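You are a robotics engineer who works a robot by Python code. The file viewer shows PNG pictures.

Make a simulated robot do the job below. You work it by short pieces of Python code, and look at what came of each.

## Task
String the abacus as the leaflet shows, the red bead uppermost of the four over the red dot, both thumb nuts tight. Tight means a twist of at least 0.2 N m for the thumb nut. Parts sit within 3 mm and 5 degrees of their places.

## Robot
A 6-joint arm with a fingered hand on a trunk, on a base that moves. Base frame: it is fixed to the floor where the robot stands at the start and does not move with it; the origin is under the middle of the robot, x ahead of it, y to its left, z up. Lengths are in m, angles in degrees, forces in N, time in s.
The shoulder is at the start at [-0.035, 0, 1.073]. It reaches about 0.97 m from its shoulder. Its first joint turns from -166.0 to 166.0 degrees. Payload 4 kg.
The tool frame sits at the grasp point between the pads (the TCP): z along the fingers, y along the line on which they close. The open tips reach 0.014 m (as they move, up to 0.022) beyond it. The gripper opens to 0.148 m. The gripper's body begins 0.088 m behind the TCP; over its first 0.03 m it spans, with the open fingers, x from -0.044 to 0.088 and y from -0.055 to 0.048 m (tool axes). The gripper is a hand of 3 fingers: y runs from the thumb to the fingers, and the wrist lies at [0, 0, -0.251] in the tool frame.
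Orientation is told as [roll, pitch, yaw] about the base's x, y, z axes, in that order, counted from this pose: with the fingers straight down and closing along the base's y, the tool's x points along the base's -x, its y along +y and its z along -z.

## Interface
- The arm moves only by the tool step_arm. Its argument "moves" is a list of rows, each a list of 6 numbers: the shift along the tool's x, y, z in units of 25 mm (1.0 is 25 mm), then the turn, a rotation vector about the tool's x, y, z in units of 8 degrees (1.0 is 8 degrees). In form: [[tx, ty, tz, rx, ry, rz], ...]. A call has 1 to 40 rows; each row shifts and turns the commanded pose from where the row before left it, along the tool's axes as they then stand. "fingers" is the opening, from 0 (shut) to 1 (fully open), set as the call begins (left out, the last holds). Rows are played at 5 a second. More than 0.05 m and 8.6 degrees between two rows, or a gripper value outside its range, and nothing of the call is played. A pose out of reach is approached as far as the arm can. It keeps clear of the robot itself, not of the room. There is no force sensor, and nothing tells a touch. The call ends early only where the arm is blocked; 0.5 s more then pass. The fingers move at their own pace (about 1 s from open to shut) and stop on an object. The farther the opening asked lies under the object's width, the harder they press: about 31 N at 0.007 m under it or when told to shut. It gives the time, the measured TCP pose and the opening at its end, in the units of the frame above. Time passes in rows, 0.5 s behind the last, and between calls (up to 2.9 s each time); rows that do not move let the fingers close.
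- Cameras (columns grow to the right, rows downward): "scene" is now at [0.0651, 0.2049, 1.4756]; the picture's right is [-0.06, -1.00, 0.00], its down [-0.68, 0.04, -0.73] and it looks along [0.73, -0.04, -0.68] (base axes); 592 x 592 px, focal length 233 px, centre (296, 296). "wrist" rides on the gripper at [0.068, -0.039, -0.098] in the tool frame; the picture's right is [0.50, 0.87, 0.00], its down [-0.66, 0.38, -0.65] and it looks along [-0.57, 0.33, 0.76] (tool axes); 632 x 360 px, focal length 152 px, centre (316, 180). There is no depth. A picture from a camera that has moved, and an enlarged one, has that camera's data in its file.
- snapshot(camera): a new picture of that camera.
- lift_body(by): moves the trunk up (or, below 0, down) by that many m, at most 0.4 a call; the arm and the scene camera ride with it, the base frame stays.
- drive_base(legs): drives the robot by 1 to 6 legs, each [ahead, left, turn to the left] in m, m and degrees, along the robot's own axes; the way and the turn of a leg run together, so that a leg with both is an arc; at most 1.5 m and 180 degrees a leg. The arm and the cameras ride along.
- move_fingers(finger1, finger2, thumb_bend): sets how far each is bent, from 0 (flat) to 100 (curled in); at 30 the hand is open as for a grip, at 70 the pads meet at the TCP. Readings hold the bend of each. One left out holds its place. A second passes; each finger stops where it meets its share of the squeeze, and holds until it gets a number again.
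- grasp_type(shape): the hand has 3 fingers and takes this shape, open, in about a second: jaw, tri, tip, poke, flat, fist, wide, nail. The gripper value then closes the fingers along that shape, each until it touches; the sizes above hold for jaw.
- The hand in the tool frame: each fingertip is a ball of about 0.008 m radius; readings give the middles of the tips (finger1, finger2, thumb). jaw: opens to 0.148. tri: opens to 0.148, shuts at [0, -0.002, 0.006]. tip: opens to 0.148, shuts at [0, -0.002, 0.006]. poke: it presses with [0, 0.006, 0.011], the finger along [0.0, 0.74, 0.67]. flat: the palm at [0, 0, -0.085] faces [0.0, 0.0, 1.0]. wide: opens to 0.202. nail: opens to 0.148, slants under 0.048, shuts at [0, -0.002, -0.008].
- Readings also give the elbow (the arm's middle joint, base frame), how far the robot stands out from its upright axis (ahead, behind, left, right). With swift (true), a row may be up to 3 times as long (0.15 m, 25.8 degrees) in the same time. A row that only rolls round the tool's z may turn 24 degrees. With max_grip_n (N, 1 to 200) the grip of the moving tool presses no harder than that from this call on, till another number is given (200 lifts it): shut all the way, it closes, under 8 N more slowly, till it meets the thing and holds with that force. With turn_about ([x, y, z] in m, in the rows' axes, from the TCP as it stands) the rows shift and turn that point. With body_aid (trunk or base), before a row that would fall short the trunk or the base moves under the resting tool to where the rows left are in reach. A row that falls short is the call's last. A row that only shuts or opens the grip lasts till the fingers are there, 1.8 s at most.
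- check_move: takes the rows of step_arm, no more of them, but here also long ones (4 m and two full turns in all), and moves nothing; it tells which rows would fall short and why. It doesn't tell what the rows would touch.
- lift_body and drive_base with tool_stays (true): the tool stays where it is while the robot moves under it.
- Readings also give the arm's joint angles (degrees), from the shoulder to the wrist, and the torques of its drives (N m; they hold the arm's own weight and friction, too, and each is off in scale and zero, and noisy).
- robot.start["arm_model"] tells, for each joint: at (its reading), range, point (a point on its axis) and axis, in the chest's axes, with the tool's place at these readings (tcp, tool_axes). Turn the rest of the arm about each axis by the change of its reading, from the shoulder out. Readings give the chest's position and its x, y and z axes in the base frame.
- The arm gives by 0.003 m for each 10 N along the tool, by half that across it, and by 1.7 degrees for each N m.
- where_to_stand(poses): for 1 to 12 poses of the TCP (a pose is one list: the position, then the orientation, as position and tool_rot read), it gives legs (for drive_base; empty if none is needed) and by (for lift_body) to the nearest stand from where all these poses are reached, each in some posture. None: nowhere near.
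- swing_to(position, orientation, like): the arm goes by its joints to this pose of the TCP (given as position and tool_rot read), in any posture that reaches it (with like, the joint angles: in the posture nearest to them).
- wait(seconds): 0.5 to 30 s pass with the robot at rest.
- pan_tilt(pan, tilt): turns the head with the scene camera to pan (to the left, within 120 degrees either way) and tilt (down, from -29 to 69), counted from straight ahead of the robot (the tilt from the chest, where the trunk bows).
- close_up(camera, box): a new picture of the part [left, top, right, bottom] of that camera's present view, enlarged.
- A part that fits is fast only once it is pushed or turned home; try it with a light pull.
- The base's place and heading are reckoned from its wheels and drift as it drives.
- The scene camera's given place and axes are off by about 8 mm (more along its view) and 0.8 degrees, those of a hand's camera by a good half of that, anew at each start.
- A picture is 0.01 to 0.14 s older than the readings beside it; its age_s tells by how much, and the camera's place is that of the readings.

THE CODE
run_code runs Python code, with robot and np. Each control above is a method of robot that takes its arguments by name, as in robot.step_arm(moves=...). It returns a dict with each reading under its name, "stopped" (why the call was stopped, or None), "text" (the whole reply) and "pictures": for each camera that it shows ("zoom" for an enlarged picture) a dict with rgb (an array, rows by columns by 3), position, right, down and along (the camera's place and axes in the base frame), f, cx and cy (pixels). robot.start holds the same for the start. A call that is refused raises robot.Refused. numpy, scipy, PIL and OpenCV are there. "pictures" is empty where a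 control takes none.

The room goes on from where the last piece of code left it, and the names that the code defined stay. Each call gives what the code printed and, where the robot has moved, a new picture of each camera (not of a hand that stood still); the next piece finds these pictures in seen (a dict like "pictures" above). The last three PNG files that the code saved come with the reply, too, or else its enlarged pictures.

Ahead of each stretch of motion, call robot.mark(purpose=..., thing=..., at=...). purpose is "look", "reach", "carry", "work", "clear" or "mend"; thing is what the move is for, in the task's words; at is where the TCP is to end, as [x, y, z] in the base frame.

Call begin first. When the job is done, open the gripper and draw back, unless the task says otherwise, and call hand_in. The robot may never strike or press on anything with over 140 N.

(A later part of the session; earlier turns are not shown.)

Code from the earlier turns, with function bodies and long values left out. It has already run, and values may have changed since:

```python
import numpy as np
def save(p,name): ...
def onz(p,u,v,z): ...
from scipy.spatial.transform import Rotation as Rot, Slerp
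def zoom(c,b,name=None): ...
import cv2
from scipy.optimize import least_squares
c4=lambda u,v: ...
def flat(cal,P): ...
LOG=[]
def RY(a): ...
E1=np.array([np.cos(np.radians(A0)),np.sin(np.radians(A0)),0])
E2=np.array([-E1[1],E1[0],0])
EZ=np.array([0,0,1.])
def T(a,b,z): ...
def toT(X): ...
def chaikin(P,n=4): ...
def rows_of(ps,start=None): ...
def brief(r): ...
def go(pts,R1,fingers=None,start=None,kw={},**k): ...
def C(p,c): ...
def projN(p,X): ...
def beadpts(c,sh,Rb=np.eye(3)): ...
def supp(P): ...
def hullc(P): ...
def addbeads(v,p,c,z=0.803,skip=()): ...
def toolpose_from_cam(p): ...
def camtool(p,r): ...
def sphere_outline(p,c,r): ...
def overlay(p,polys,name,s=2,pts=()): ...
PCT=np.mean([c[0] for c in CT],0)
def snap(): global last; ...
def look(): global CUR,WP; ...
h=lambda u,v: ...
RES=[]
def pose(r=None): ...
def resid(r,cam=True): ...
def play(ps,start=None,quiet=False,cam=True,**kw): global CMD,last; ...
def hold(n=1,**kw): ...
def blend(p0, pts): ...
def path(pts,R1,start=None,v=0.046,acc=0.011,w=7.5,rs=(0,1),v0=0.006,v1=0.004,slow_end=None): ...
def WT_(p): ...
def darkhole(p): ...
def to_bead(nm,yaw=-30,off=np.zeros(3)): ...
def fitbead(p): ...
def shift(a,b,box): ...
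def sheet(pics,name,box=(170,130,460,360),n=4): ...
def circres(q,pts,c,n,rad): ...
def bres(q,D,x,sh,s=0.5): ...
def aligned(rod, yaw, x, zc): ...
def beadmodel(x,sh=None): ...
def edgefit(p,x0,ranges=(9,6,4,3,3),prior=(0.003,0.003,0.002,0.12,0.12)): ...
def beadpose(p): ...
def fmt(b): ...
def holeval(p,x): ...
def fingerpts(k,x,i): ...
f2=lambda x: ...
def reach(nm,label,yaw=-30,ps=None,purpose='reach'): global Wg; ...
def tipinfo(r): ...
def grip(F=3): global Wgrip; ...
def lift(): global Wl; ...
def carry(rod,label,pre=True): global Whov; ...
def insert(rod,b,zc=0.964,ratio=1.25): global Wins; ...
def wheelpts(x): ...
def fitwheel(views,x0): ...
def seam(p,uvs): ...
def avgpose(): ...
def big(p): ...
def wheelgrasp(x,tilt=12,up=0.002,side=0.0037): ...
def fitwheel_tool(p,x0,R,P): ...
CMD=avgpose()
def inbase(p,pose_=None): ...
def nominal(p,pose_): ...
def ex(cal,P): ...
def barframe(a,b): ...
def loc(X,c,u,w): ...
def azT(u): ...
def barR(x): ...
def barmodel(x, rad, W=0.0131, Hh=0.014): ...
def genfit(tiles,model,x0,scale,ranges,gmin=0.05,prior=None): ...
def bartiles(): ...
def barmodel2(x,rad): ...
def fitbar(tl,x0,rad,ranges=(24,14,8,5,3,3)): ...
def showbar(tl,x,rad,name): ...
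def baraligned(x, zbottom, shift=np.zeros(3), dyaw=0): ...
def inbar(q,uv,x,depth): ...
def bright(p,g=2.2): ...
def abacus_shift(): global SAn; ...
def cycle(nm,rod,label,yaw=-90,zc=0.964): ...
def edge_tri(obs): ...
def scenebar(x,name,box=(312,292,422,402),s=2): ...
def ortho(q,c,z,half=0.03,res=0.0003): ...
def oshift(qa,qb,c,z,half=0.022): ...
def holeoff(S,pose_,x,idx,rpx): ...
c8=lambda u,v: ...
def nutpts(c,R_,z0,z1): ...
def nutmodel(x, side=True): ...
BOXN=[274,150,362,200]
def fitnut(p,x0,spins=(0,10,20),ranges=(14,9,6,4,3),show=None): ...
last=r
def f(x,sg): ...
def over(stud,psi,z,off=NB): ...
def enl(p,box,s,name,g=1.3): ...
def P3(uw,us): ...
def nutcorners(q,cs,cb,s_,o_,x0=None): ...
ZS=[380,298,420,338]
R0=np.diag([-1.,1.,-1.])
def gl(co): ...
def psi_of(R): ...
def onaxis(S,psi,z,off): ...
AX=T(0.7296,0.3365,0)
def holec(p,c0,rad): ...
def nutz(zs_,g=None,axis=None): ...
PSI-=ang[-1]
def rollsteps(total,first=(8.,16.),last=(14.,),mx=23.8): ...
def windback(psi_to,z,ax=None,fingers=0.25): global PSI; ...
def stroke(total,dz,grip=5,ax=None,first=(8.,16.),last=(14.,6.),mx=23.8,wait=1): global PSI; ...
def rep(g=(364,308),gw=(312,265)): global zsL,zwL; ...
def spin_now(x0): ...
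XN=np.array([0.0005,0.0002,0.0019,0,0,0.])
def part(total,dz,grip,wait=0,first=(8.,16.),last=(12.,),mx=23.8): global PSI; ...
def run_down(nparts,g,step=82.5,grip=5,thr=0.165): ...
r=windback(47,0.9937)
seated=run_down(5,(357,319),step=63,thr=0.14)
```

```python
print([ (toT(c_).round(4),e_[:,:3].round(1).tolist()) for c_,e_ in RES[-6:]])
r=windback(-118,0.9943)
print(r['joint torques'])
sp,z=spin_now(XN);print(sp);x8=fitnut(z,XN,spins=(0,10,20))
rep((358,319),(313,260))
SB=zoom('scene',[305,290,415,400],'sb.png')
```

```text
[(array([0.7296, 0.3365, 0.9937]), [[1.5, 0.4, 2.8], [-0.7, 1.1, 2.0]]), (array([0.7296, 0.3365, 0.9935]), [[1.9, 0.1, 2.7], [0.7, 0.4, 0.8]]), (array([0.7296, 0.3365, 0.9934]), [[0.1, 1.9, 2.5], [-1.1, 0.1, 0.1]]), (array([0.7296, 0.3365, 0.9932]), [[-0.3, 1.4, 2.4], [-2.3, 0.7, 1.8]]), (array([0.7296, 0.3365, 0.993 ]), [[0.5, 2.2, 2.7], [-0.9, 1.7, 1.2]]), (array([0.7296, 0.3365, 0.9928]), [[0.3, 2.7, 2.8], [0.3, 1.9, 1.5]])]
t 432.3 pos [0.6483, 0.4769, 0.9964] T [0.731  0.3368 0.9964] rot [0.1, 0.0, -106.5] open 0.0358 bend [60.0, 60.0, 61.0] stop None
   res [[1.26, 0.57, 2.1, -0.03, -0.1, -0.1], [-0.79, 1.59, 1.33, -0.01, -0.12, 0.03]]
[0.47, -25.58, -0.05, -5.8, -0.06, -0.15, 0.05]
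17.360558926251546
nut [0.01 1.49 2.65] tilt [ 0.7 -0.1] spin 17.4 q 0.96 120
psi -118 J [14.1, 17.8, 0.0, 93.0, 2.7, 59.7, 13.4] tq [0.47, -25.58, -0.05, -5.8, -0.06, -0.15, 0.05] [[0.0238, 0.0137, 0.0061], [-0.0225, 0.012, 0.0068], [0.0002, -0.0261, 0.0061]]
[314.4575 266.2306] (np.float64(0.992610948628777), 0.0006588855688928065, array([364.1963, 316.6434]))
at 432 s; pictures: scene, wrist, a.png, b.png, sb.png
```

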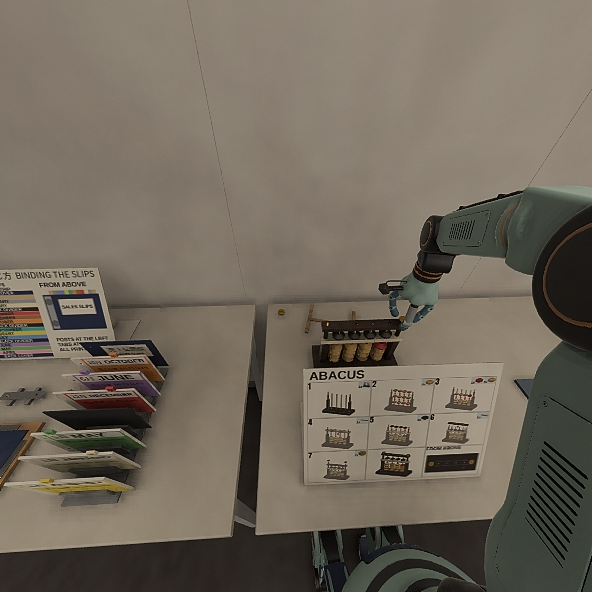

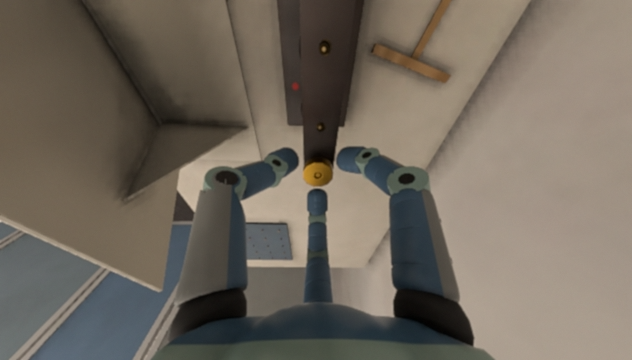

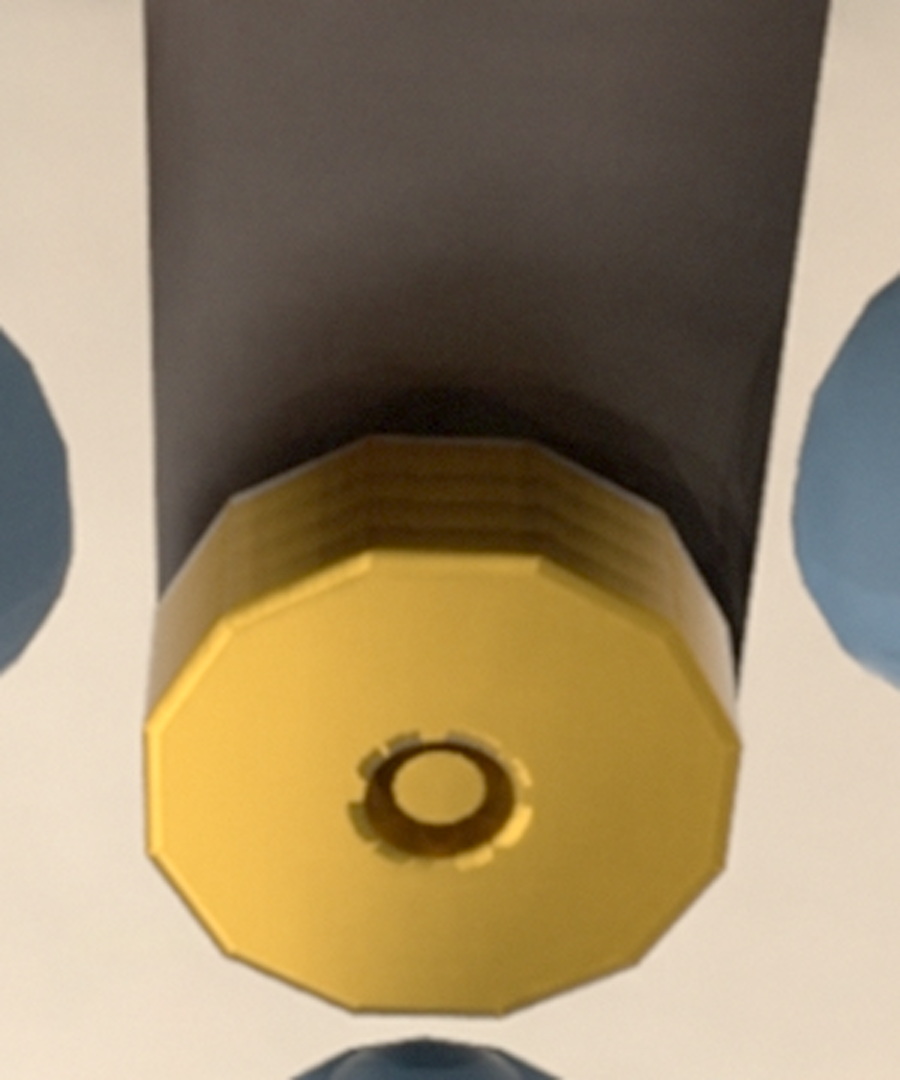

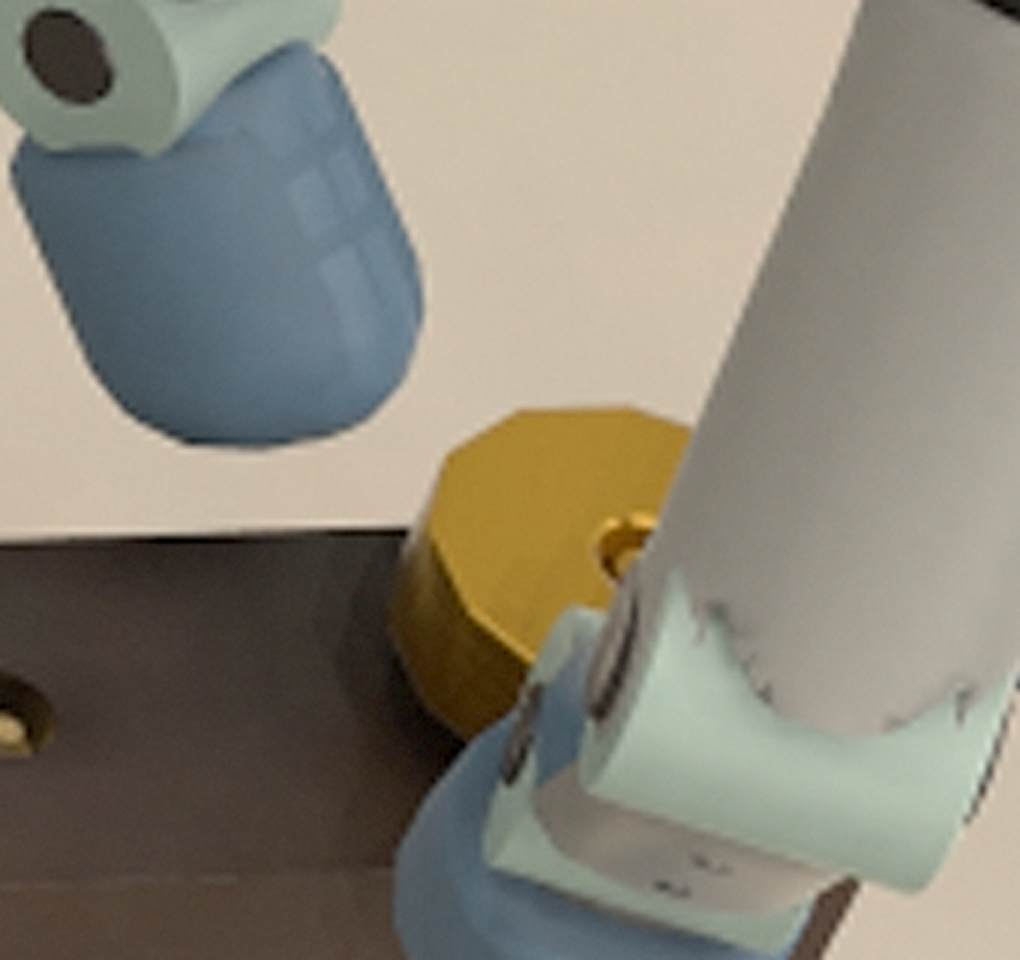

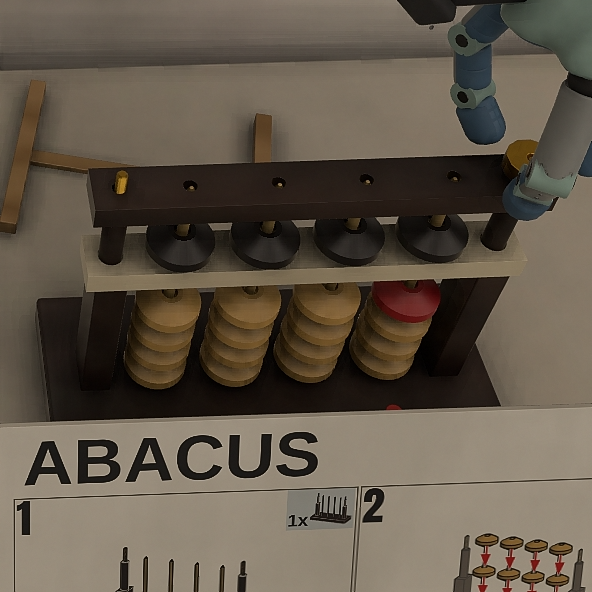

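```python
robot.mark(purpose='work',thing='tighten the right thumb nut',at=[float(AX[0]),float(AX[1]),0.994])
AX=AX+T(0.0008,-0.0008,0)
def gsh(a,b,box):
    A=np.asarray(a['rgb']).astype(np.float32).mean(2);B=np.asarray(b['rgb']).astype(np.float32).mean(2)
    l,t,r_,b_=box;tp=A[t:b_,l:r_];m=25;l0,t0=max(0,l-m),max(0,t-m)
    cc=cv2.matchTemplate(B[t0:b_+m,l0:r_+m],tp,cv2.TM_CCOEFF_NORMED);y,x=np.unravel_index(cc.argmax(),cc.shape)
    def sub(v,i): return i+(0.5*(v[i-1]-v[i+1])/(v[i-1]-2*v[i]+v[i+1]) if 0<i<len(v)-1 else 0)
    return np.round([sub(cc[y],x)+l0-l,sub(cc[:,x],y)+t0-t,cc.max()],2)
def tight(total,grip=25,pre=None,step=5.,boxes=([85,160,210,230],[30,290,125,415])):
    global PSI
    p=CMD[0].copy() if pre is None else pre
    n=int(np.ceil(total/step));ps=([] if pre is None else [(p,CMD[1]),(p,CMD[1])])+[(p,RY(PSI-total*(i+1)/n)) for i in range(n)];PSI-=total
    r=play(ps,fingers=0,max_grip_n=grip,quiet=True)
    sp,z=spin_now(XN);sb=zoom('scene',[305,290,415,400])
    print('psi',PSI,'tq',r['joint torques'],'yaw err',RES[-1][1][:,5].round(2),'spin %.1f'%sp,'open',r['opening'],[gsh(SB,sb,b) for b in boxes])
    return r,z,sb
r,z,sb=tight(20,pre=np.r_[AX[:2],0.9940])
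save(z,'zn.png');print(r['fingertips'])
```

```text
psi -138 tq [0.52, -26.55, -0.09, -7.11, 0.37, -0.34, 0.18] yaw err [0.1 0.1] spin 28.2 open 0.0188 [array([-0.26, -0.09,  0.98]), array([-0.12, -0.  ,  0.99])]
[[0.0156, 0.0067, 0.0056], [-0.0107, 0.0123, 0.0048], [-0.0002, -0.0172, 0.0061]]
at 434 s; pictures: scene, wrist, zn.png
```

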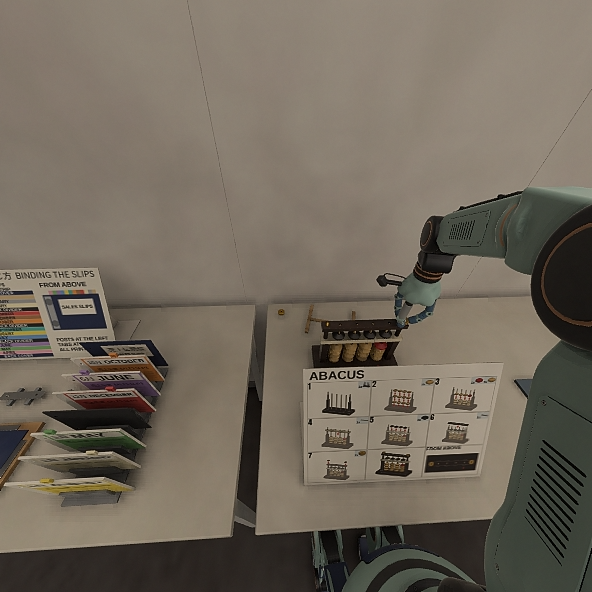

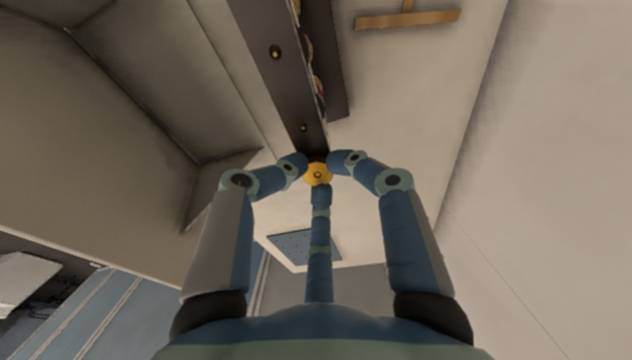

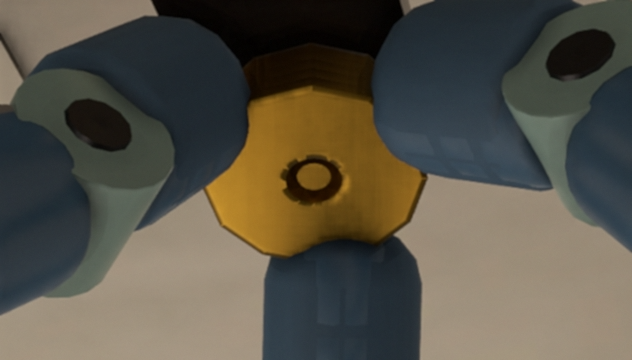

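```python
r,z,sb=tight(15,grip=31)
save(z,'zn.png');print(r['fingertips'])
```

```text
psi -153 tq [-1.45, -27.87, -0.22, -7.56, 0.75, -0.93, 0.27] yaw err [0.2  0.23] spin 27.4 open 0.0192 [array([-0.85, -0.58,  0.95]), array([-0.72, -0.15,  0.98])]
[[0.0156, 0.0067, 0.0056], [-0.0107, 0.0123, 0.0048], [-0.0002, -0.0172, 0.0061]]
at 435 s; pictures: scene, wrist, zn.png
```

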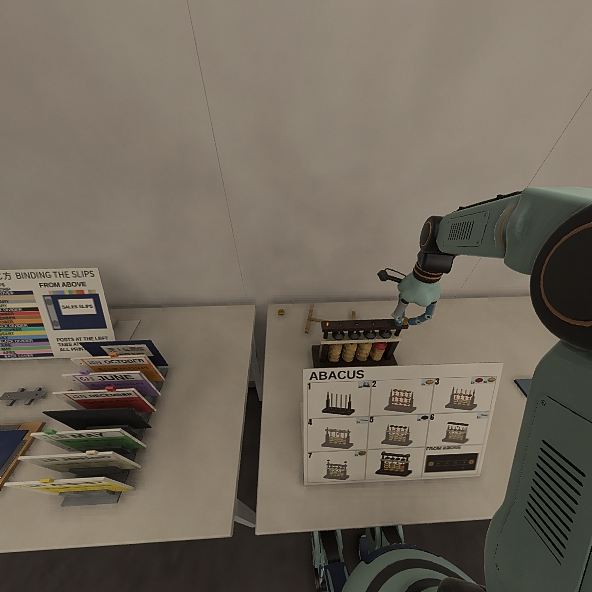

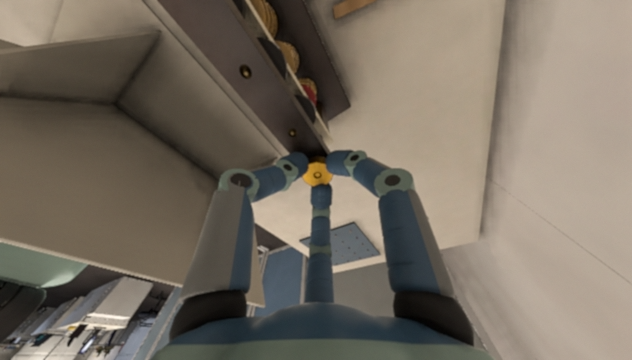

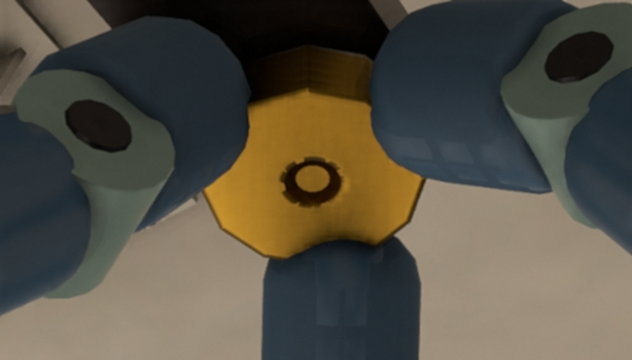

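```python
AM=robot.start['arm_model']
def fk(r):
    qd=np.radians(np.array(r['joint angles'])-AM['at']);Rr=np.eye(3);t=np.zeros(3);P=[];A=[]
    for i in range(7):
        a=np.array(AM['axis'][i],float);p=np.array(AM['point'][i],float)
        P.append(Rr@p+t);A.append(Rr@a)
        if np.linalg.norm(a)>0:
            Ri=Rot.from_rotvec(a/np.linalg.norm(a)*qd[i]).as_matrix();t=Rr@(p-Ri@p)+t;Rr=Rr@Ri
    tcp=Rr@np.array(AM['tcp'])+t
    Cc=np.array(r['chest axes']).T;c0=np.array(r['chest position'])
    return Cc@tcp+c0,np.array(P)@Cc.T+c0,np.array(A)@Cc.T
TB=np.array([0.9,-25.2,-0.17,-6.0,-0.03,-0.16,0.075]);TS=np.array([.4,.45,.1,.25,.04,.05,.028])
def wrench(r,tb=None):
    tb=TB if tb is None else tb
    tcp,P,A=fk(r);c=tcp-0.006*EZ
    J=np.array([np.r_[np.cross(A[i],c-P[i]),A[i]] for i in range(7)])
    Mx=np.vstack([J/TS[:,None],np.diag([0,0,0,1/.06,1/.06,0])[3:5]]);y=np.r_[(np.array(r['joint torques'])-tb)/TS,0,0]
    w=np.linalg.lstsq(Mx,y,rcond=None)[0];return toT(w[:3]).round(1),toT(w[3:]).round(2)
print(fk(last)[0],last['position'])
for l in LOG[-24:]: print(l['clock'],l['joint angles'][-1],l['opening'],wrench(l))
```

```text
[0.6484 0.4756 0.9953] [0.6476, 0.4759, 0.9949]
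375.7 162.8 0.021 (array([-1.1,  2.9,  1.1]), array([-0.05,  0.02, -0.01]))
380.1 -166.8 0.0374 (array([-0. , -0.1, -0.2]), array([ 0.  , -0.  , -0.02]))
385.0 163.4 0.0217 (array([-3.4,  0.6,  1.7]), array([0.01, 0.02, 0.01]))
389.5 -167.0 0.0382 (array([ 0.1, -0. , -0.1]), array([ 0.01,  0.  , -0.03]))
394.4 163.4 0.025 (array([0.5, 0.7, 0.8]), array([0.  , 0.  , 0.04]))
398.9 -166.8 0.036 (array([-0.2,  0.2,  0.1]), array([0.01, 0.01, 0.01]))
401.0 -83.9 0.0197 (array([-3.4,  1.3,  0.7]), array([0.03, 0.03, 0.01]))
402.5 -1.1 0.0189 (array([-1.2,  2.9,  0.3]), array([0.  , 0.01, 0.01]))
404.0 80.6 0.0191 (array([-0.7,  1.2,  0.4]), array([-0.02, -0.  , -0.  ]))
405.5 163.3 0.0188 (array([-0.5,  0.3,  0.1]), array([-0.01,  0.03,  0.01]))
409.9 -166.8 0.0378 (array([ 0.1, -0.1, -0.1]), array([-0.  , -0.01, -0.03]))
412.4 -83.7 0.0219 (array([-2.7,  2.2,  0.9]), array([-0.02,  0.02, -0.01]))
413.9 -1.5 0.0218 (array([-1.2,  1.4,  2.7]), array([ 0.01,  0.01, -0.02]))
415.4 81.0 0.0222 (array([-0.5,  0.7,  1.2]), array([0.01, 0.01, 0.02]))
416.8 163.7 0.0226 (array([-0.6,  2.6,  1.1]), array([-0.05,  0.02, -0.01]))
421.0 -151.8 0.0383 (array([ 0.1, -0.1, -0.4]), array([-0.  ,  0.  , -0.03]))
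423.5 -88.4 0.0231 (array([-1.5,  0.4,  0.7]), array([ 0.  ,  0.03, -0.01]))
425.0 -25.3 0.0225 (array([-1.1,  0.5,  0.5]), array([ 0.  ,  0.01, -0.03]))
426.5 37.7 0.0228 (array([2.3, 1.8, 0.3]), array([-0.03, -0.01, -0.05]))
428.0 100.5 0.0224 (array([-1.1, -1.3, -0.7]), array([ 0.03, -0.  , -0.04]))
429.5 163.5 0.021 (array([ 0.1, -0.8, -0. ]), array([-0.  ,  0.02,  0.01]))
432.3 13.4 0.0358 (array([-0.1,  0.1,  0. ]), array([-0.02, -0.01,  0.03]))
434.0 33.0 0.0188 (array([1.1, 1.3, 2.5]), array([ 0.01, -0.  , -0.11]))
435.1 48.1 0.0192 (array([3.5, 2.5, 2.6]), array([-0.04, -0.02, -0.19]))
at 435 s; pictures: none, as the robot has not moved
```

```python
def tight2(total,dp,grip=31,step=5.,boxes=([85,160,210,230],[30,290,125,415])):
    global PSI
    p=CMD[0].copy();n=int(np.ceil(total/step))
    ps=[(p+dp*min(1,(i+1)/2),RY(PSI-total*(i+1)/n)) for i in range(n)];PSI-=total
    r=play(ps,fingers=0,max_grip_n=grip,quiet=True)
    sp,z=spin_now(XN);sb=zoom('scene',[305,290,415,400]);save(z,'zn.png')
    print('psi',PSI,'tq',r['joint torques'],wrench(r),'yaw err',RES[-1][1][:,5].round(2),'spin %.1f'%sp,'open',r['opening'],[gsh(SB,sb,b) for b in boxes])
    return r
r=tight2(15,T(-0.0006,-0.0004,-0.0008))
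```

```text
psi -168 tq [1.7, -25.75, -0.21, -7.21, 0.45, -0.65, 0.4] (array([2.2, 0.6, 1.1]), array([ 0.04, -0.01, -0.34])) yaw err [0.7  0.75] spin 24.6 open 0.0192 [array([-0.15, -0.32,  0.96]), array([-0.06, -0.03,  1.  ])]
at 436 s; pictures: scene, wrist, zn.png
```

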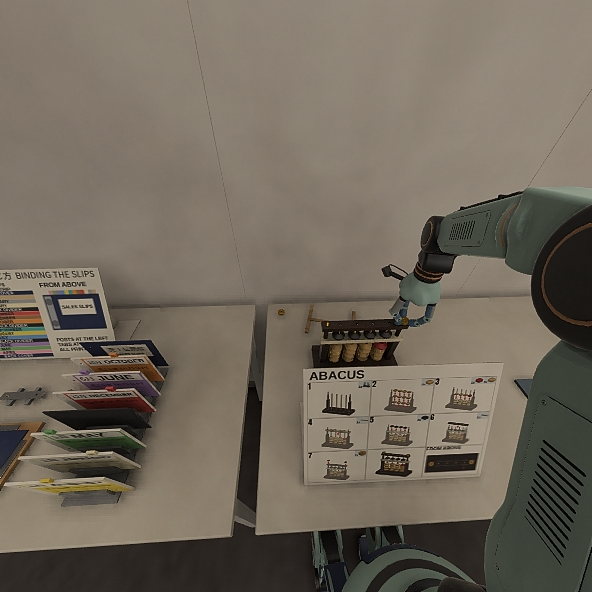

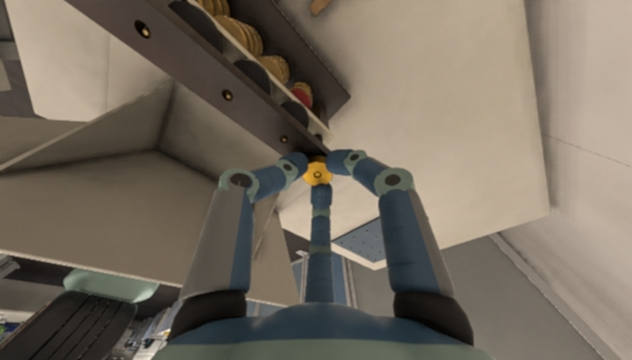

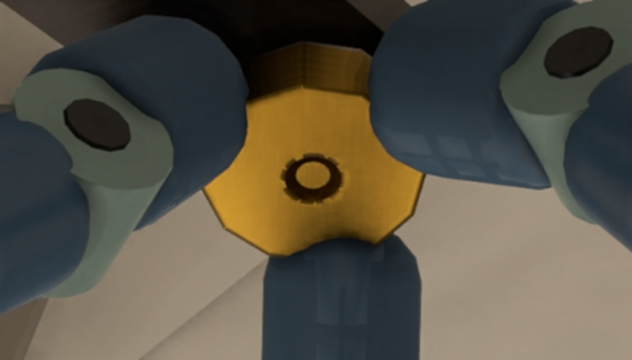

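```python
zn2=zoom('scene',[266,298,296,328],'n2.png')
zz=zoom('scene',[240,280,360,400],'n2b.png')
im_=np.asarray(zn2['rgb']).astype(float)
h=holec(zn2,(296,280),20);print(h)
q2=C(zn2,'scene')
for z0 in(0.793,0.794,0.795): print(z0,toT(onz(q2,*h,z0)))
N2p=T(0.958,0.680,0.797)
def lean(R,az,lam):
    # tool z tipped toward azimuth az (table frame)
    a=np.radians(az);u=np.cos(a)*E1+np.sin(a)*E2
    return Rot.from_rotvec(np.cross(u,EZ)*np.radians(lam)).as_matrix()@R
print(lean(RY(0),0,10)[:,2],E1)
def rpy(R): return Rot.from_matrix(R@R0.T).as_euler('xyz',degrees=True)
for lam in(0,8,12,14,16):
    R_=lean(RY(-13),17,lam)
    print(lam,robot.where_to_stand(poses=[[float(x) for x in np.r_[N2p,rpy(R_)]]])['text'])
tcp,P_,A_=fk(last)
for i in range(7): print(i,toT(P_[i]))
print(last['elbow'],toT(last['elbow']))
```

```text
[300.2393 272.9905]
0.793 [0.9601 0.6821 0.793 ]
0.794 [0.9592 0.682  0.794 ]
0.795 [0.9582 0.682  0.795 ]
[ 0.1701  0.0349 -0.9848] [0.9796 0.2011 0.    ]
0 legs: [[1.2, 0.0, 0.0]]
by: 0.0
8 legs: [[1.2, 0.0, 0.0]]
by: 0.0
12 legs: [[1.2, 0.0, 0.0]]
by: 0.0
14 legs: [[1.2, 0.0, 0.0]]
by: 0.0
16 legs: [[1.2, 0.0, 0.0]]
by: 0.0
0 [0.1912 0.4502 0.9075]
1 [0.2195 0.4505 1.0726]
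2 [0.271  0.4423 1.1721]
3 [0.424  0.4145 1.3866]
4 [0.5351 0.3866 1.3636]
5 [0.7312 0.334  1.2451]
6 [0.7308 0.3343 1.1751]
[0.3318, 0.4925, 1.3856] [0.4241 0.4157 1.3856]
at 436 s; pictures: scene, wrist, n2.png, n2b.png
```

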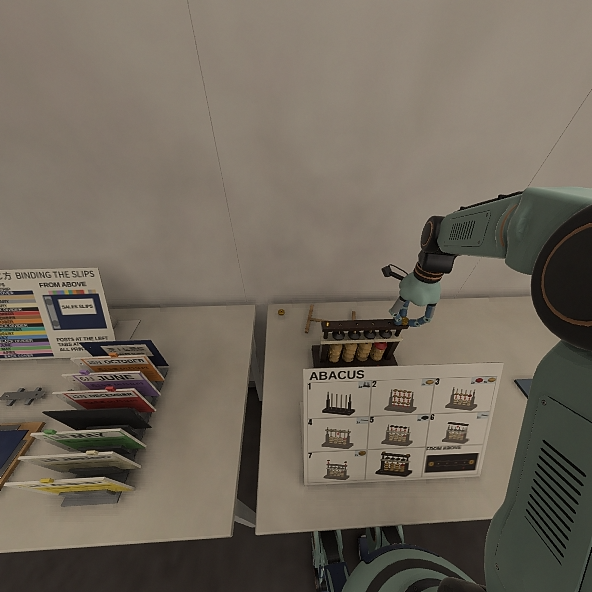

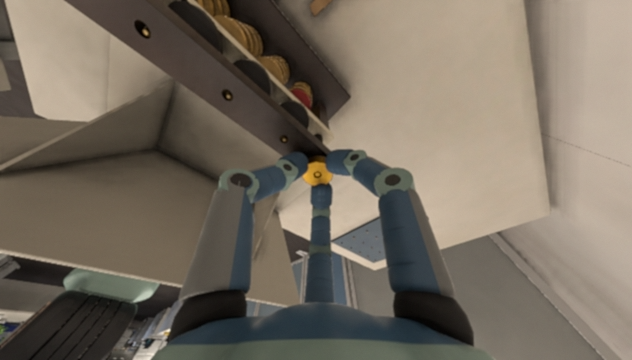

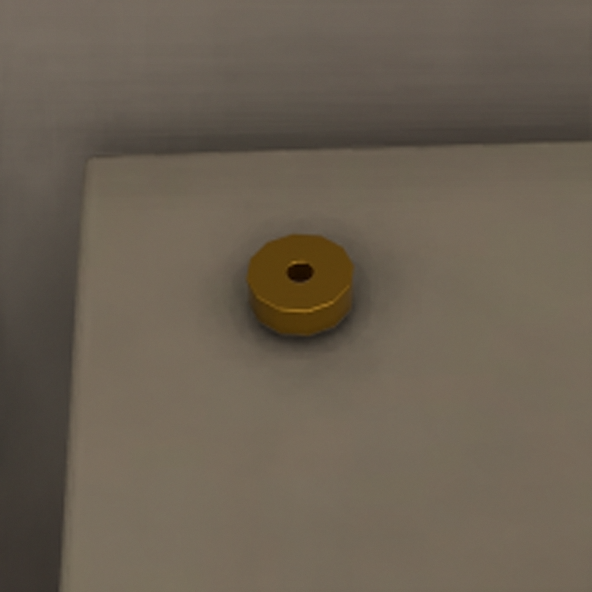

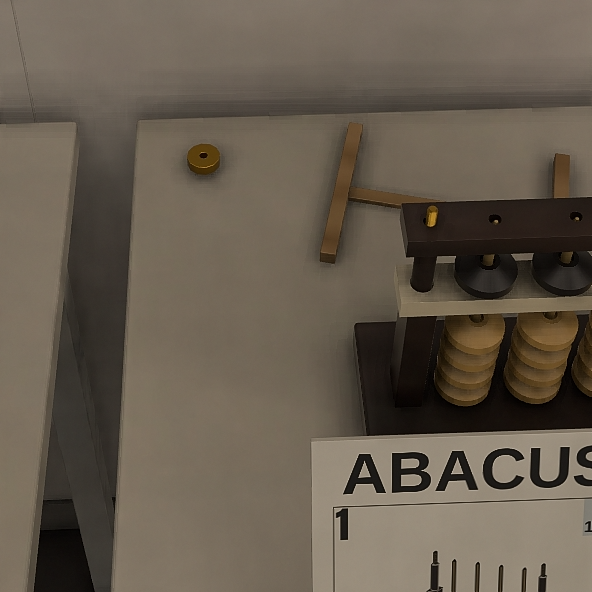

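```python
N2p=T(0.959,0.682,0.797)
def fkR(qdeg,ch):
    qd=np.radians(np.array(qdeg)-AM['at']);Rr=np.eye(3);t=np.zeros(3);P=[]
    for i in range(7):
        a=np.array(AM['axis'][i],float);p=np.array(AM['point'][i],float);P.append(Rr@p+t)
        if np.linalg.norm(a)>0:
            Ri=Rot.from_rotvec(a/np.linalg.norm(a)*qd[i]).as_matrix();t=Rr@(p-Ri@p)+t;Rr=Rr@Ri
    Cc,c0=ch
    return Cc@(Rr@np.array(AM['tcp'])+t)+c0,Cc@Rr@np.array(AM['tool_axes']).T,np.array(P)@Cc.T+c0
CH=(np.array(last['chest axes']).T,np.array(last['chest position']))
def ik(p,R,q0,ch=None):
    ch=ch or CH;idx=[0,1,3,4,5,6]
    def g(x):
        qq=np.zeros(7);qq[idx]=x;a,b,_=fkR(qq,ch);return np.r_[(a-p)*1000,np.degrees(Rot.from_matrix(b@R.T).as_rotvec())*3]
    s=least_squares(g,np.array(q0,float)[idx]);qq=np.zeros(7);qq[idx]=s.x;return qq,np.linalg.norm(s.fun),fkR(qq,ch)[2]
print(fkR(last['joint angles'],CH)[1]@CMD[1].T)
for dl in(0,0.06,0.11):
  for lam in(6,8,10,12,14,15,16,18):
    ch=(CH[0],CH[1]+dl*E2);az=np.degrees(np.arctan2(0.2315-dl,0.7395))
    R_=lean(RY(az-30),az,lam);qq,e,P_=ik(N2p,R_,[-17,65,0,40,0,50,-60],ch)
    print(dl,lam,qq.round(1),round(e,1),'d %.3f'%np.linalg.norm(P_[5]-P_[1]),'elbow',toT(P_[3]).round(3),toT(P_[4]).round(3))
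for lam in(12,14,15,16,18):
    R_=lean(RY(-13),17,lam)
    ps=[(CMD[0]+[0,0,0.06],CMD[1]),(T(0.85,0.6,1.05),RY(-90)),(N2p+[0,0,0.1]-0.04*E1,R_),(N2p,R_)]
    print(lam,robot.check_move(moves=rows_of(ps))['text'])
```

```text
[[ 1.     -0.0117  0.0064]
 [ 0.0118  1.     -0.0038]
 [-0.0064  0.0039  1.    ]]
0 6 [-16.9  77.2   0.   12.1  -2.9  71.6 -59.7] 14.3 d 0.724 elbow [0.578 0.563 1.058] [0.689 0.596 1.079]
0 8 [-16.9  77.2   0.   12.1  -2.9  70.9 -59.7] 9.4 d 0.724 elbow [0.578 0.563 1.058] [0.689 0.596 1.079]
0 10 [-16.9  77.3   0.   12.1  -2.9  70.2 -59.7] 4.5 d 0.724 elbow [0.578 0.563 1.057] [0.689 0.596 1.078]
0 12 [-16.9  74.9   0.   17.2  -3.   66.6 -59.5] 0.0 d 0.723 elbow [0.579 0.562 1.073] [0.69  0.596 1.088]
0 14 [-16.9  68.7   0.   30.3  -3.2  57.6 -59.1] 0.0 d 0.715 elbow [0.577 0.56  1.113] [0.689 0.594 1.114]
0 15 [-16.9  67.    0.   34.1  -3.3  54.6 -59. ] 0.0 d 0.711 elbow [0.576 0.559 1.124] [0.688 0.593 1.121]
0 16 [-16.9  65.6   0.   37.3  -3.4  51.8 -58.8] 0.0 d 0.707 elbow [0.575 0.558 1.133] [0.686 0.593 1.127]
0 18 [-16.9  63.3   0.   42.7  -3.6  46.7 -58.5] 0.0 d 0.698 elbow [0.573 0.556 1.149] [0.683 0.591 1.136]
0.06 6 [-12.6  76.9   0.   12.1  -2.2  74.1 -59.8] 5.3 d 0.724 elbow [0.586 0.595 1.059] [0.698 0.62  1.08 ]
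0.06 8 [-12.6  76.9   0.   12.1  -2.2  73.5 -59.8] 0.4 d 0.724 elbow [0.586 0.595 1.058] [0.698 0.62  1.08 ]
0.06 10 [-12.6  68.9   0.   29.1  -2.3  62.6 -59.4] 0.0 d 0.716 elbow [0.585 0.593 1.111] [0.699 0.619 1.114]
0.06 12 [-12.5  65.4   0.   36.6  -2.4  56.5 -59.2] 0.0 d 0.708 elbow [0.582 0.592 1.133] [0.696 0.618 1.128]
0.06 14 [-12.5  62.9   0.   42.2  -2.6  51.4 -59. ] 0.0 d 0.699 elbow [0.579 0.59  1.15 ] [0.692 0.617 1.138]
0.06 15 [-12.5  61.8   0.   44.7  -2.7  49.  -58.9] 0.0 d 0.695 elbow [0.578 0.59  1.156] [0.691 0.616 1.142]
0.06 16 [-12.5  60.9   0.   47.   -2.7  46.7 -58.8] 0.0 d 0.691 elbow [0.576 0.589 1.163] [0.689 0.616 1.146]
0.06 18 [-12.5  59.2   0.   51.1  -2.9  42.3 -58.6] 0.0 d 0.683 elbow [0.574 0.588 1.174] [0.685 0.615 1.152]
0.11 6 [ -8.8  74.8   0.   16.1  -1.5  73.5 -59.8] 0.0 d 0.724 elbow [0.591 0.621 1.072] [0.705 0.639 1.089]
0.11 8 [ -8.8  68.1   0.   30.3  -1.6  64.1 -59.6] 0.0 d 0.715 elbow [0.589 0.62  1.115] [0.704 0.638 1.118]
0.11 10 [ -8.8  64.8   0.   37.5  -1.7  58.2 -59.4] 0.0 d 0.706 elbow [0.586 0.619 1.137] [0.701 0.637 1.131]
0.11 12 [ -8.8  62.3   0.   43.   -1.8  53.1 -59.3] 0.0 d 0.698 elbow [0.583 0.618 1.153] [0.697 0.637 1.141]
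0.11 14 [ -8.8  60.2   0.   47.7  -1.9  48.5 -59.2] 0.0 d 0.689 elbow [0.58  0.617 1.166] [0.694 0.636 1.149]
0.11 15 [ -8.8  59.3   0.   49.8  -2.   46.3 -59.1] 0.0 d 0.685 elbow [0.578 0.616 1.172] [0.692 0.635 1.152]
0.11 16 [ -8.8  58.5   0.   51.8  -2.   44.1 -59. ] 0.0 d 0.681 elbow [0.577 0.616 1.177] [0.69  0.635 1.155]
0.11 18 [ -8.8  57.    0.   55.4  -2.2  40.  -58.9] 0.0 d 0.673 elbow [0.574 0.615 1.186] [0.686 0.634 1.16 ]
12 every row is in reach
fingertips at the last pose, as now bent (base frame): [[0.79, 0.869, 0.791], [0.818, 0.872, 0.797], [0.805, 0.845, 0.791]]
14 every row is in reach
fingertips at the last pose, as now bent (base frame): [[0.79, 0.869, 0.791], [0.818, 0.872, 0.798], [0.806, 0.845, 0.791]]
15 every row is in reach
fingertips at the last pose, as now bent (base frame): [[0.791, 0.869, 0.79], [0.818, 0.872, 0.798], [0.806, 0.845, 0.791]]
16 every row is in reach
fingertips at the last pose, as now bent (base frame): [[0.791, 0.87, 0.79], [0.818, 0.872, 0.798], [0.806, 0.845, 0.791]]
18 every row is in reach
fingertips at the last pose, as now bent (base frame): [[0.791, 0.87, 0.79], [0.818, 0.872, 0.799], [0.806, 0.845, 0.791]]
at 436 s; pictures: scene, wrist
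```

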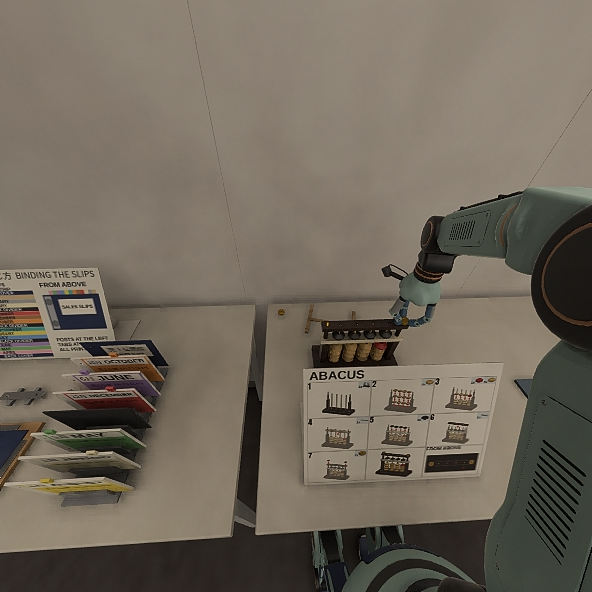

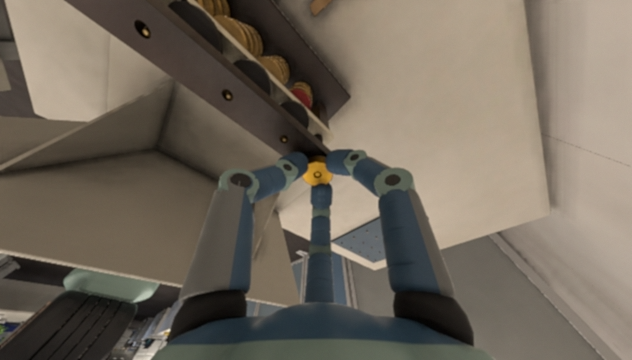

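```python
AZ=17.4;U=np.cos(np.radians(AZ))*E1+np.sin(np.radians(AZ))*E2
RL=lean(RY(AZ-150),AZ,16)
N2c=T(0.959,0.682,0.7945)
PG=np.r_[(N2c-0.0017*U)[:2],0.7998]
PHV=PG-RL[:,2]*0.032
pA=CMD[0].copy()
psA=[CMD]+path([(pA+[0,0,0.045],0.018,0.03),(T(0.835,0.545,1.0),0.06,0.08),(PG-RL[:,2]*0.075,0.04,0.025),PHV],RL,rs=(0.08,0.70),v=0.04,acc=0.009,v0=0.004)
def audit(ps,q0):
    qq=np.array(q0,float)
    for p,R in ps:
        qq,e,P_=ik(p,R,qq);Pt=[toT(x) for x in P_]
        chain=np.array([Pt[1],Pt[3],Pt[4],Pt[5]]);o=np.argsort(chain[:,0])
        zl=np.interp(0.556,chain[o,0],chain[o,2]);za=np.interp(0.73,chain[o,0],chain[o,2])
        print(toT(p).round(3),'d %.3f'%np.linalg.norm(P_[5]-P_[1]),'arm z over leaflet %.3f over abacus %.3f'%(zl,za),'J',qq[[0,3,6]].round(0),'cam',toT(p+R@PCT).round(3),round(e,1))
audit(psA,last['joint angles'])
print(robot.check_move(moves=rows_of(psA))['text'])
```

```text
[0.73  0.335 0.993] d 0.550 arm z over leaflet 1.350 over abacus 1.244 J [14. 93. 63.] cam [0.788 0.388 1.093] 0.0
[0.73  0.335 1.001] d 0.553 arm z over leaflet 1.354 over abacus 1.252 J [14. 93. 63.] cam [0.788 0.388 1.101] 0.0
[0.73  0.335 1.018] d 0.559 arm z over leaflet 1.361 over abacus 1.269 J [14. 91. 63.] cam [0.788 0.388 1.118] 0.0
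[0.737 0.349 1.034] d 0.566 arm z over leaflet 1.369 over abacus 1.287 J [13. 89. 64.] cam [0.794 0.402 1.134] 0.0
[0.752 0.379 1.03 ] d 0.567 arm z over leaflet 1.369 over abacus 1.287 J [ 9. 89. 64.] cam [0.802 0.436 1.132] 0.0
[0.769 0.413 1.024] d 0.570 arm z over leaflet 1.367 over abacus 1.284 J [ 5. 88. 64.] cam [0.811 0.474 1.127] 0.0
[0.786 0.448 1.018] d 0.574 arm z over leaflet 1.366 over abacus 1.281 J [ 1. 87. 64.] cam [0.82  0.511 1.122] 0.0
[0.803 0.482 1.011] d 0.581 arm z over leaflet 1.362 over abacus 1.279 J [-2. 85. 63.] cam [0.829 0.548 1.117] 0.0
[0.821 0.516 1.003] d 0.589 arm z over leaflet 1.354 over abacus 1.274 J [-6. 83. 62.] cam [0.838 0.583 1.109] 0.0
[0.84  0.547 0.989] d 0.598 arm z over leaflet 1.342 over abacus 1.264 J [-8. 81. 61.] cam [0.848 0.615 1.095] 0.0
[0.859 0.575 0.969] d 0.608 arm z over leaflet 1.327 over abacus 1.250 J [-11.  78.  59.] cam [0.859 0.643 1.076] 0.0
[0.878 0.6   0.946] d 0.618 arm z over leaflet 1.308 over abacus 1.234 J [-12.  75.  56.] cam [0.869 0.668 1.053] 0.0
[0.897 0.624 0.922] d 0.637 arm z over leaflet 1.284 over abacus 1.219 J [-14.  69.  58.] cam [0.887 0.692 1.029] 0.0
[0.916 0.648 0.899] d 0.659 arm z over leaflet 1.255 over abacus 1.201 J [-16.  61.  60.] cam [0.906 0.716 1.005] 0.0
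[0.932 0.667 0.876] d 0.677 arm z over leaflet 1.223 over abacus 1.181 J [-17.  53.  61.] cam [0.922 0.735 0.982] 0.0
[0.942 0.676 0.854] d 0.688 arm z over leaflet 1.195 over abacus 1.161 J [-17.  48.  62.] cam [0.932 0.744 0.961] 0.0
[0.947 0.678 0.838] d 0.693 arm z over leaflet 1.178 over abacus 1.148 J [-17.  46.  61.] cam [0.937 0.746 0.945] 0.0
[0.949 0.679 0.831] d 0.695 arm z over leaflet 1.170 over abacus 1.141 J [-17.  45.  61.] cam [0.939 0.747 0.937] 0.0
every row is in reach
fingertips at the last pose, as now bent (base frame): [[0.81, 0.867, 0.831], [0.8, 0.841, 0.826], [0.782, 0.866, 0.824]]
at 436 s; pictures: scene, wrist
```

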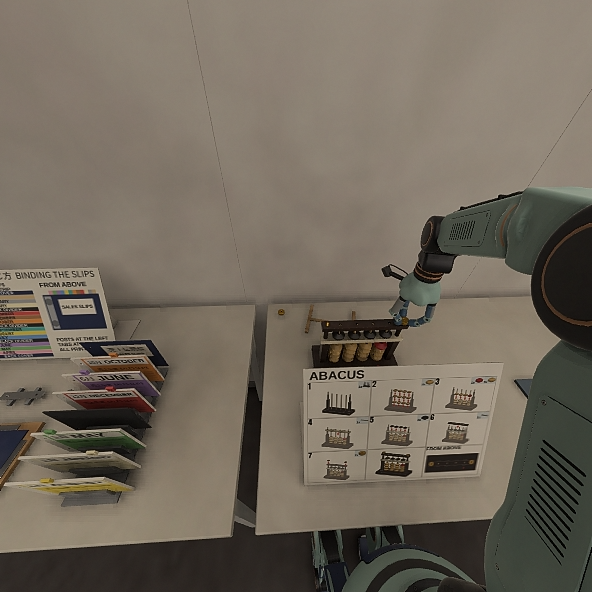

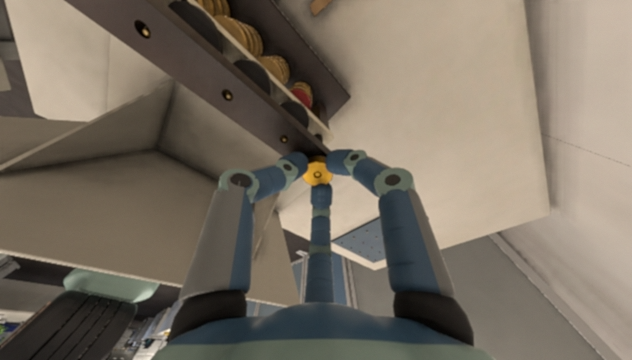

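```python
robot.mark(purpose='clear',thing='right thumb nut',at=[float(x) for x in pA+[0,0,0.03]])
r=play([CMD],fingers=0.27)
print(r['joint torques'],spin_now(XN)[0])
robot.mark(purpose='reach',thing='left thumb nut',at=[float(x) for x in PG])
r=play(psA[1:])
print(r['joint angles'],toT(r['elbow']),r['chest position'],r['fingertips'],r['joint torques'])
zwA=zoom('wrist',[264,115,372,200],'a.png');zsA=zoom('scene',[255,275,325,345],'b.png')
zsB=zoom('scene',[300,250,480,430],'c.png')
```

```text
t 437.2 pos [0.6479, 0.4758, 0.9953] T [0.7303 0.3358 0.9953] rot [-0.3, -0.2, -156.6] open 0.0393 bend [59.0, 59.0, 59.0] stop None
   res [[0.43, 0.6, 2.1, 0.2, 0.3, -0.2], [-0.18, 1.19, 2.02, 0.31, 0.35, -0.25]]
[1.12, -24.84, -0.1, -6.08, 0.01, -0.04, 0.06] 22.96898218710817
t 441.1 pos [0.7958, 0.8556, 0.8331] T [0.9516 0.6781 0.8331] rot [8.3, 13.7, -120.3] open 0.0395 bend [59.0, 59.0, 59.0] stop None
   res [[2.72, -0.2, 2.54, -0.16, -0.06, -0.32], [1.3, 1.03, 0.77, -0.04, 0.12, -0.29]]
[-16.9, 59.8, 0.0, 43.4, -3.6, 51.6, 61.7] [0.5677 0.5567 1.1691] [0.0955, 0.4793, 1.0777] [[0.0237, 0.0136, 0.0061], [-0.0245, 0.0138, 0.0065], [0.0003, -0.0278, 0.0054]] [-1.24, -38.03, -0.29, -6.58, 0.05, -0.54, 0.03]
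at 441 s; pictures: scene, wrist, a.png, b.png, c.png
```

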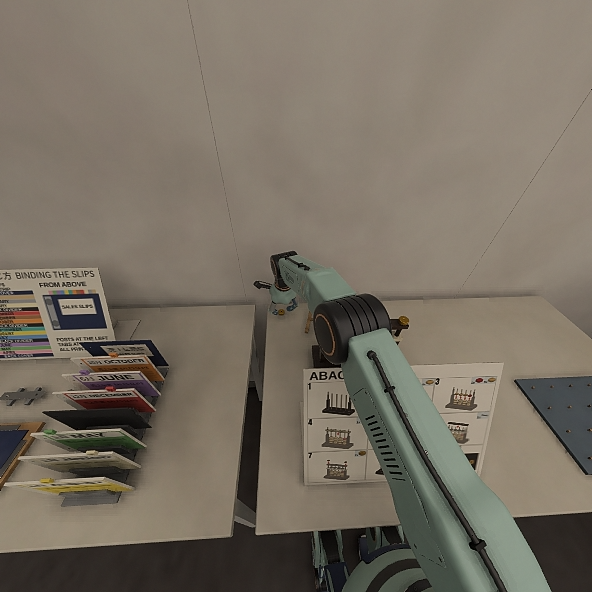

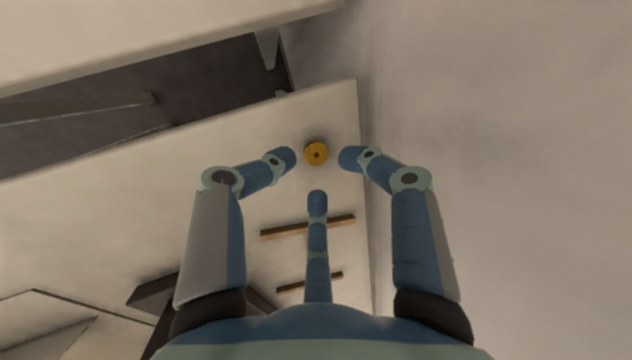

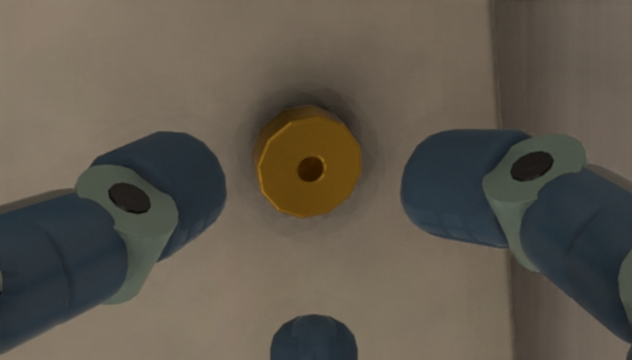

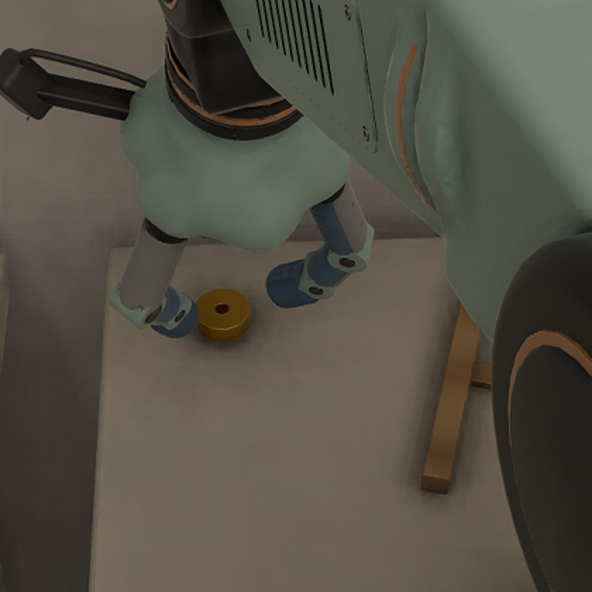

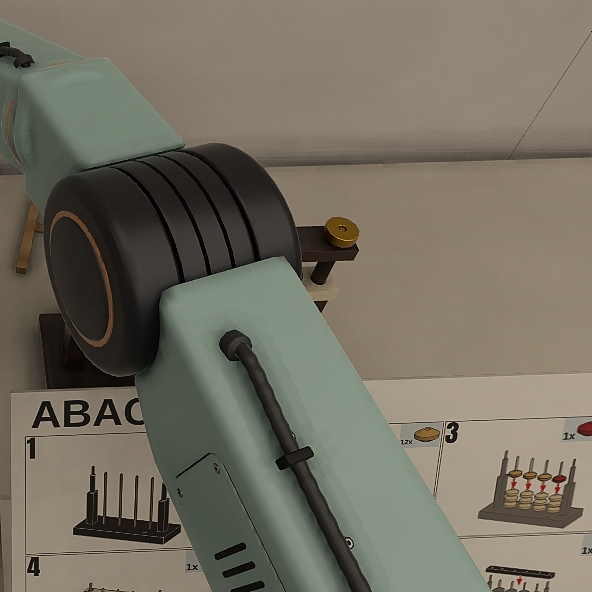

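```python
qw=inbase(zwA);qs=C(zsA,'scene')
hw=holec(zwA,(311,168),14);hs=holec(zsA,(222,309),7);print(hw,hs)
X2,e=P3(hw,hs);print(toT(X2),e,CMD[1].T@(X2-CMD[0])*1e3)
zq=zoom('wrist',[290,135,342,170])
dn=CMD[1].T@(-EZ);x0=np.r_[CMD[1].T@(X2-CMD[0]),-dn[1],dn[0],0]
xf=fitnut(zq,x0,spins=(0,10,20),show='a.png');print(toT(CMD[0]+CMD[1]@xf[:3]),np.degrees(x0[3:5]))
for z0 in (0.792,0.7935,0.795): print(toT(onz(qw,*hw,z0)))
```

```text
[310.1264 169.4189] [222.2739 308.9435]
[0.9586 0.6817 0.7951] [0.0002431232916414211, 0.00024312329164142294] [-0.1557  0.0929 36.8505]
nut [-0.92  1.02 38.06] tilt [  8.5 -14.2] spin 10.4 q 0.92 120
[0.9591 0.6806 0.7939] [  7.8964 -13.677 ]
[0.9592 0.68   0.792 ]
[0.959  0.6807 0.7935]
[0.9588 0.6814 0.795 ]
at 441 s; pictures: a.png
```

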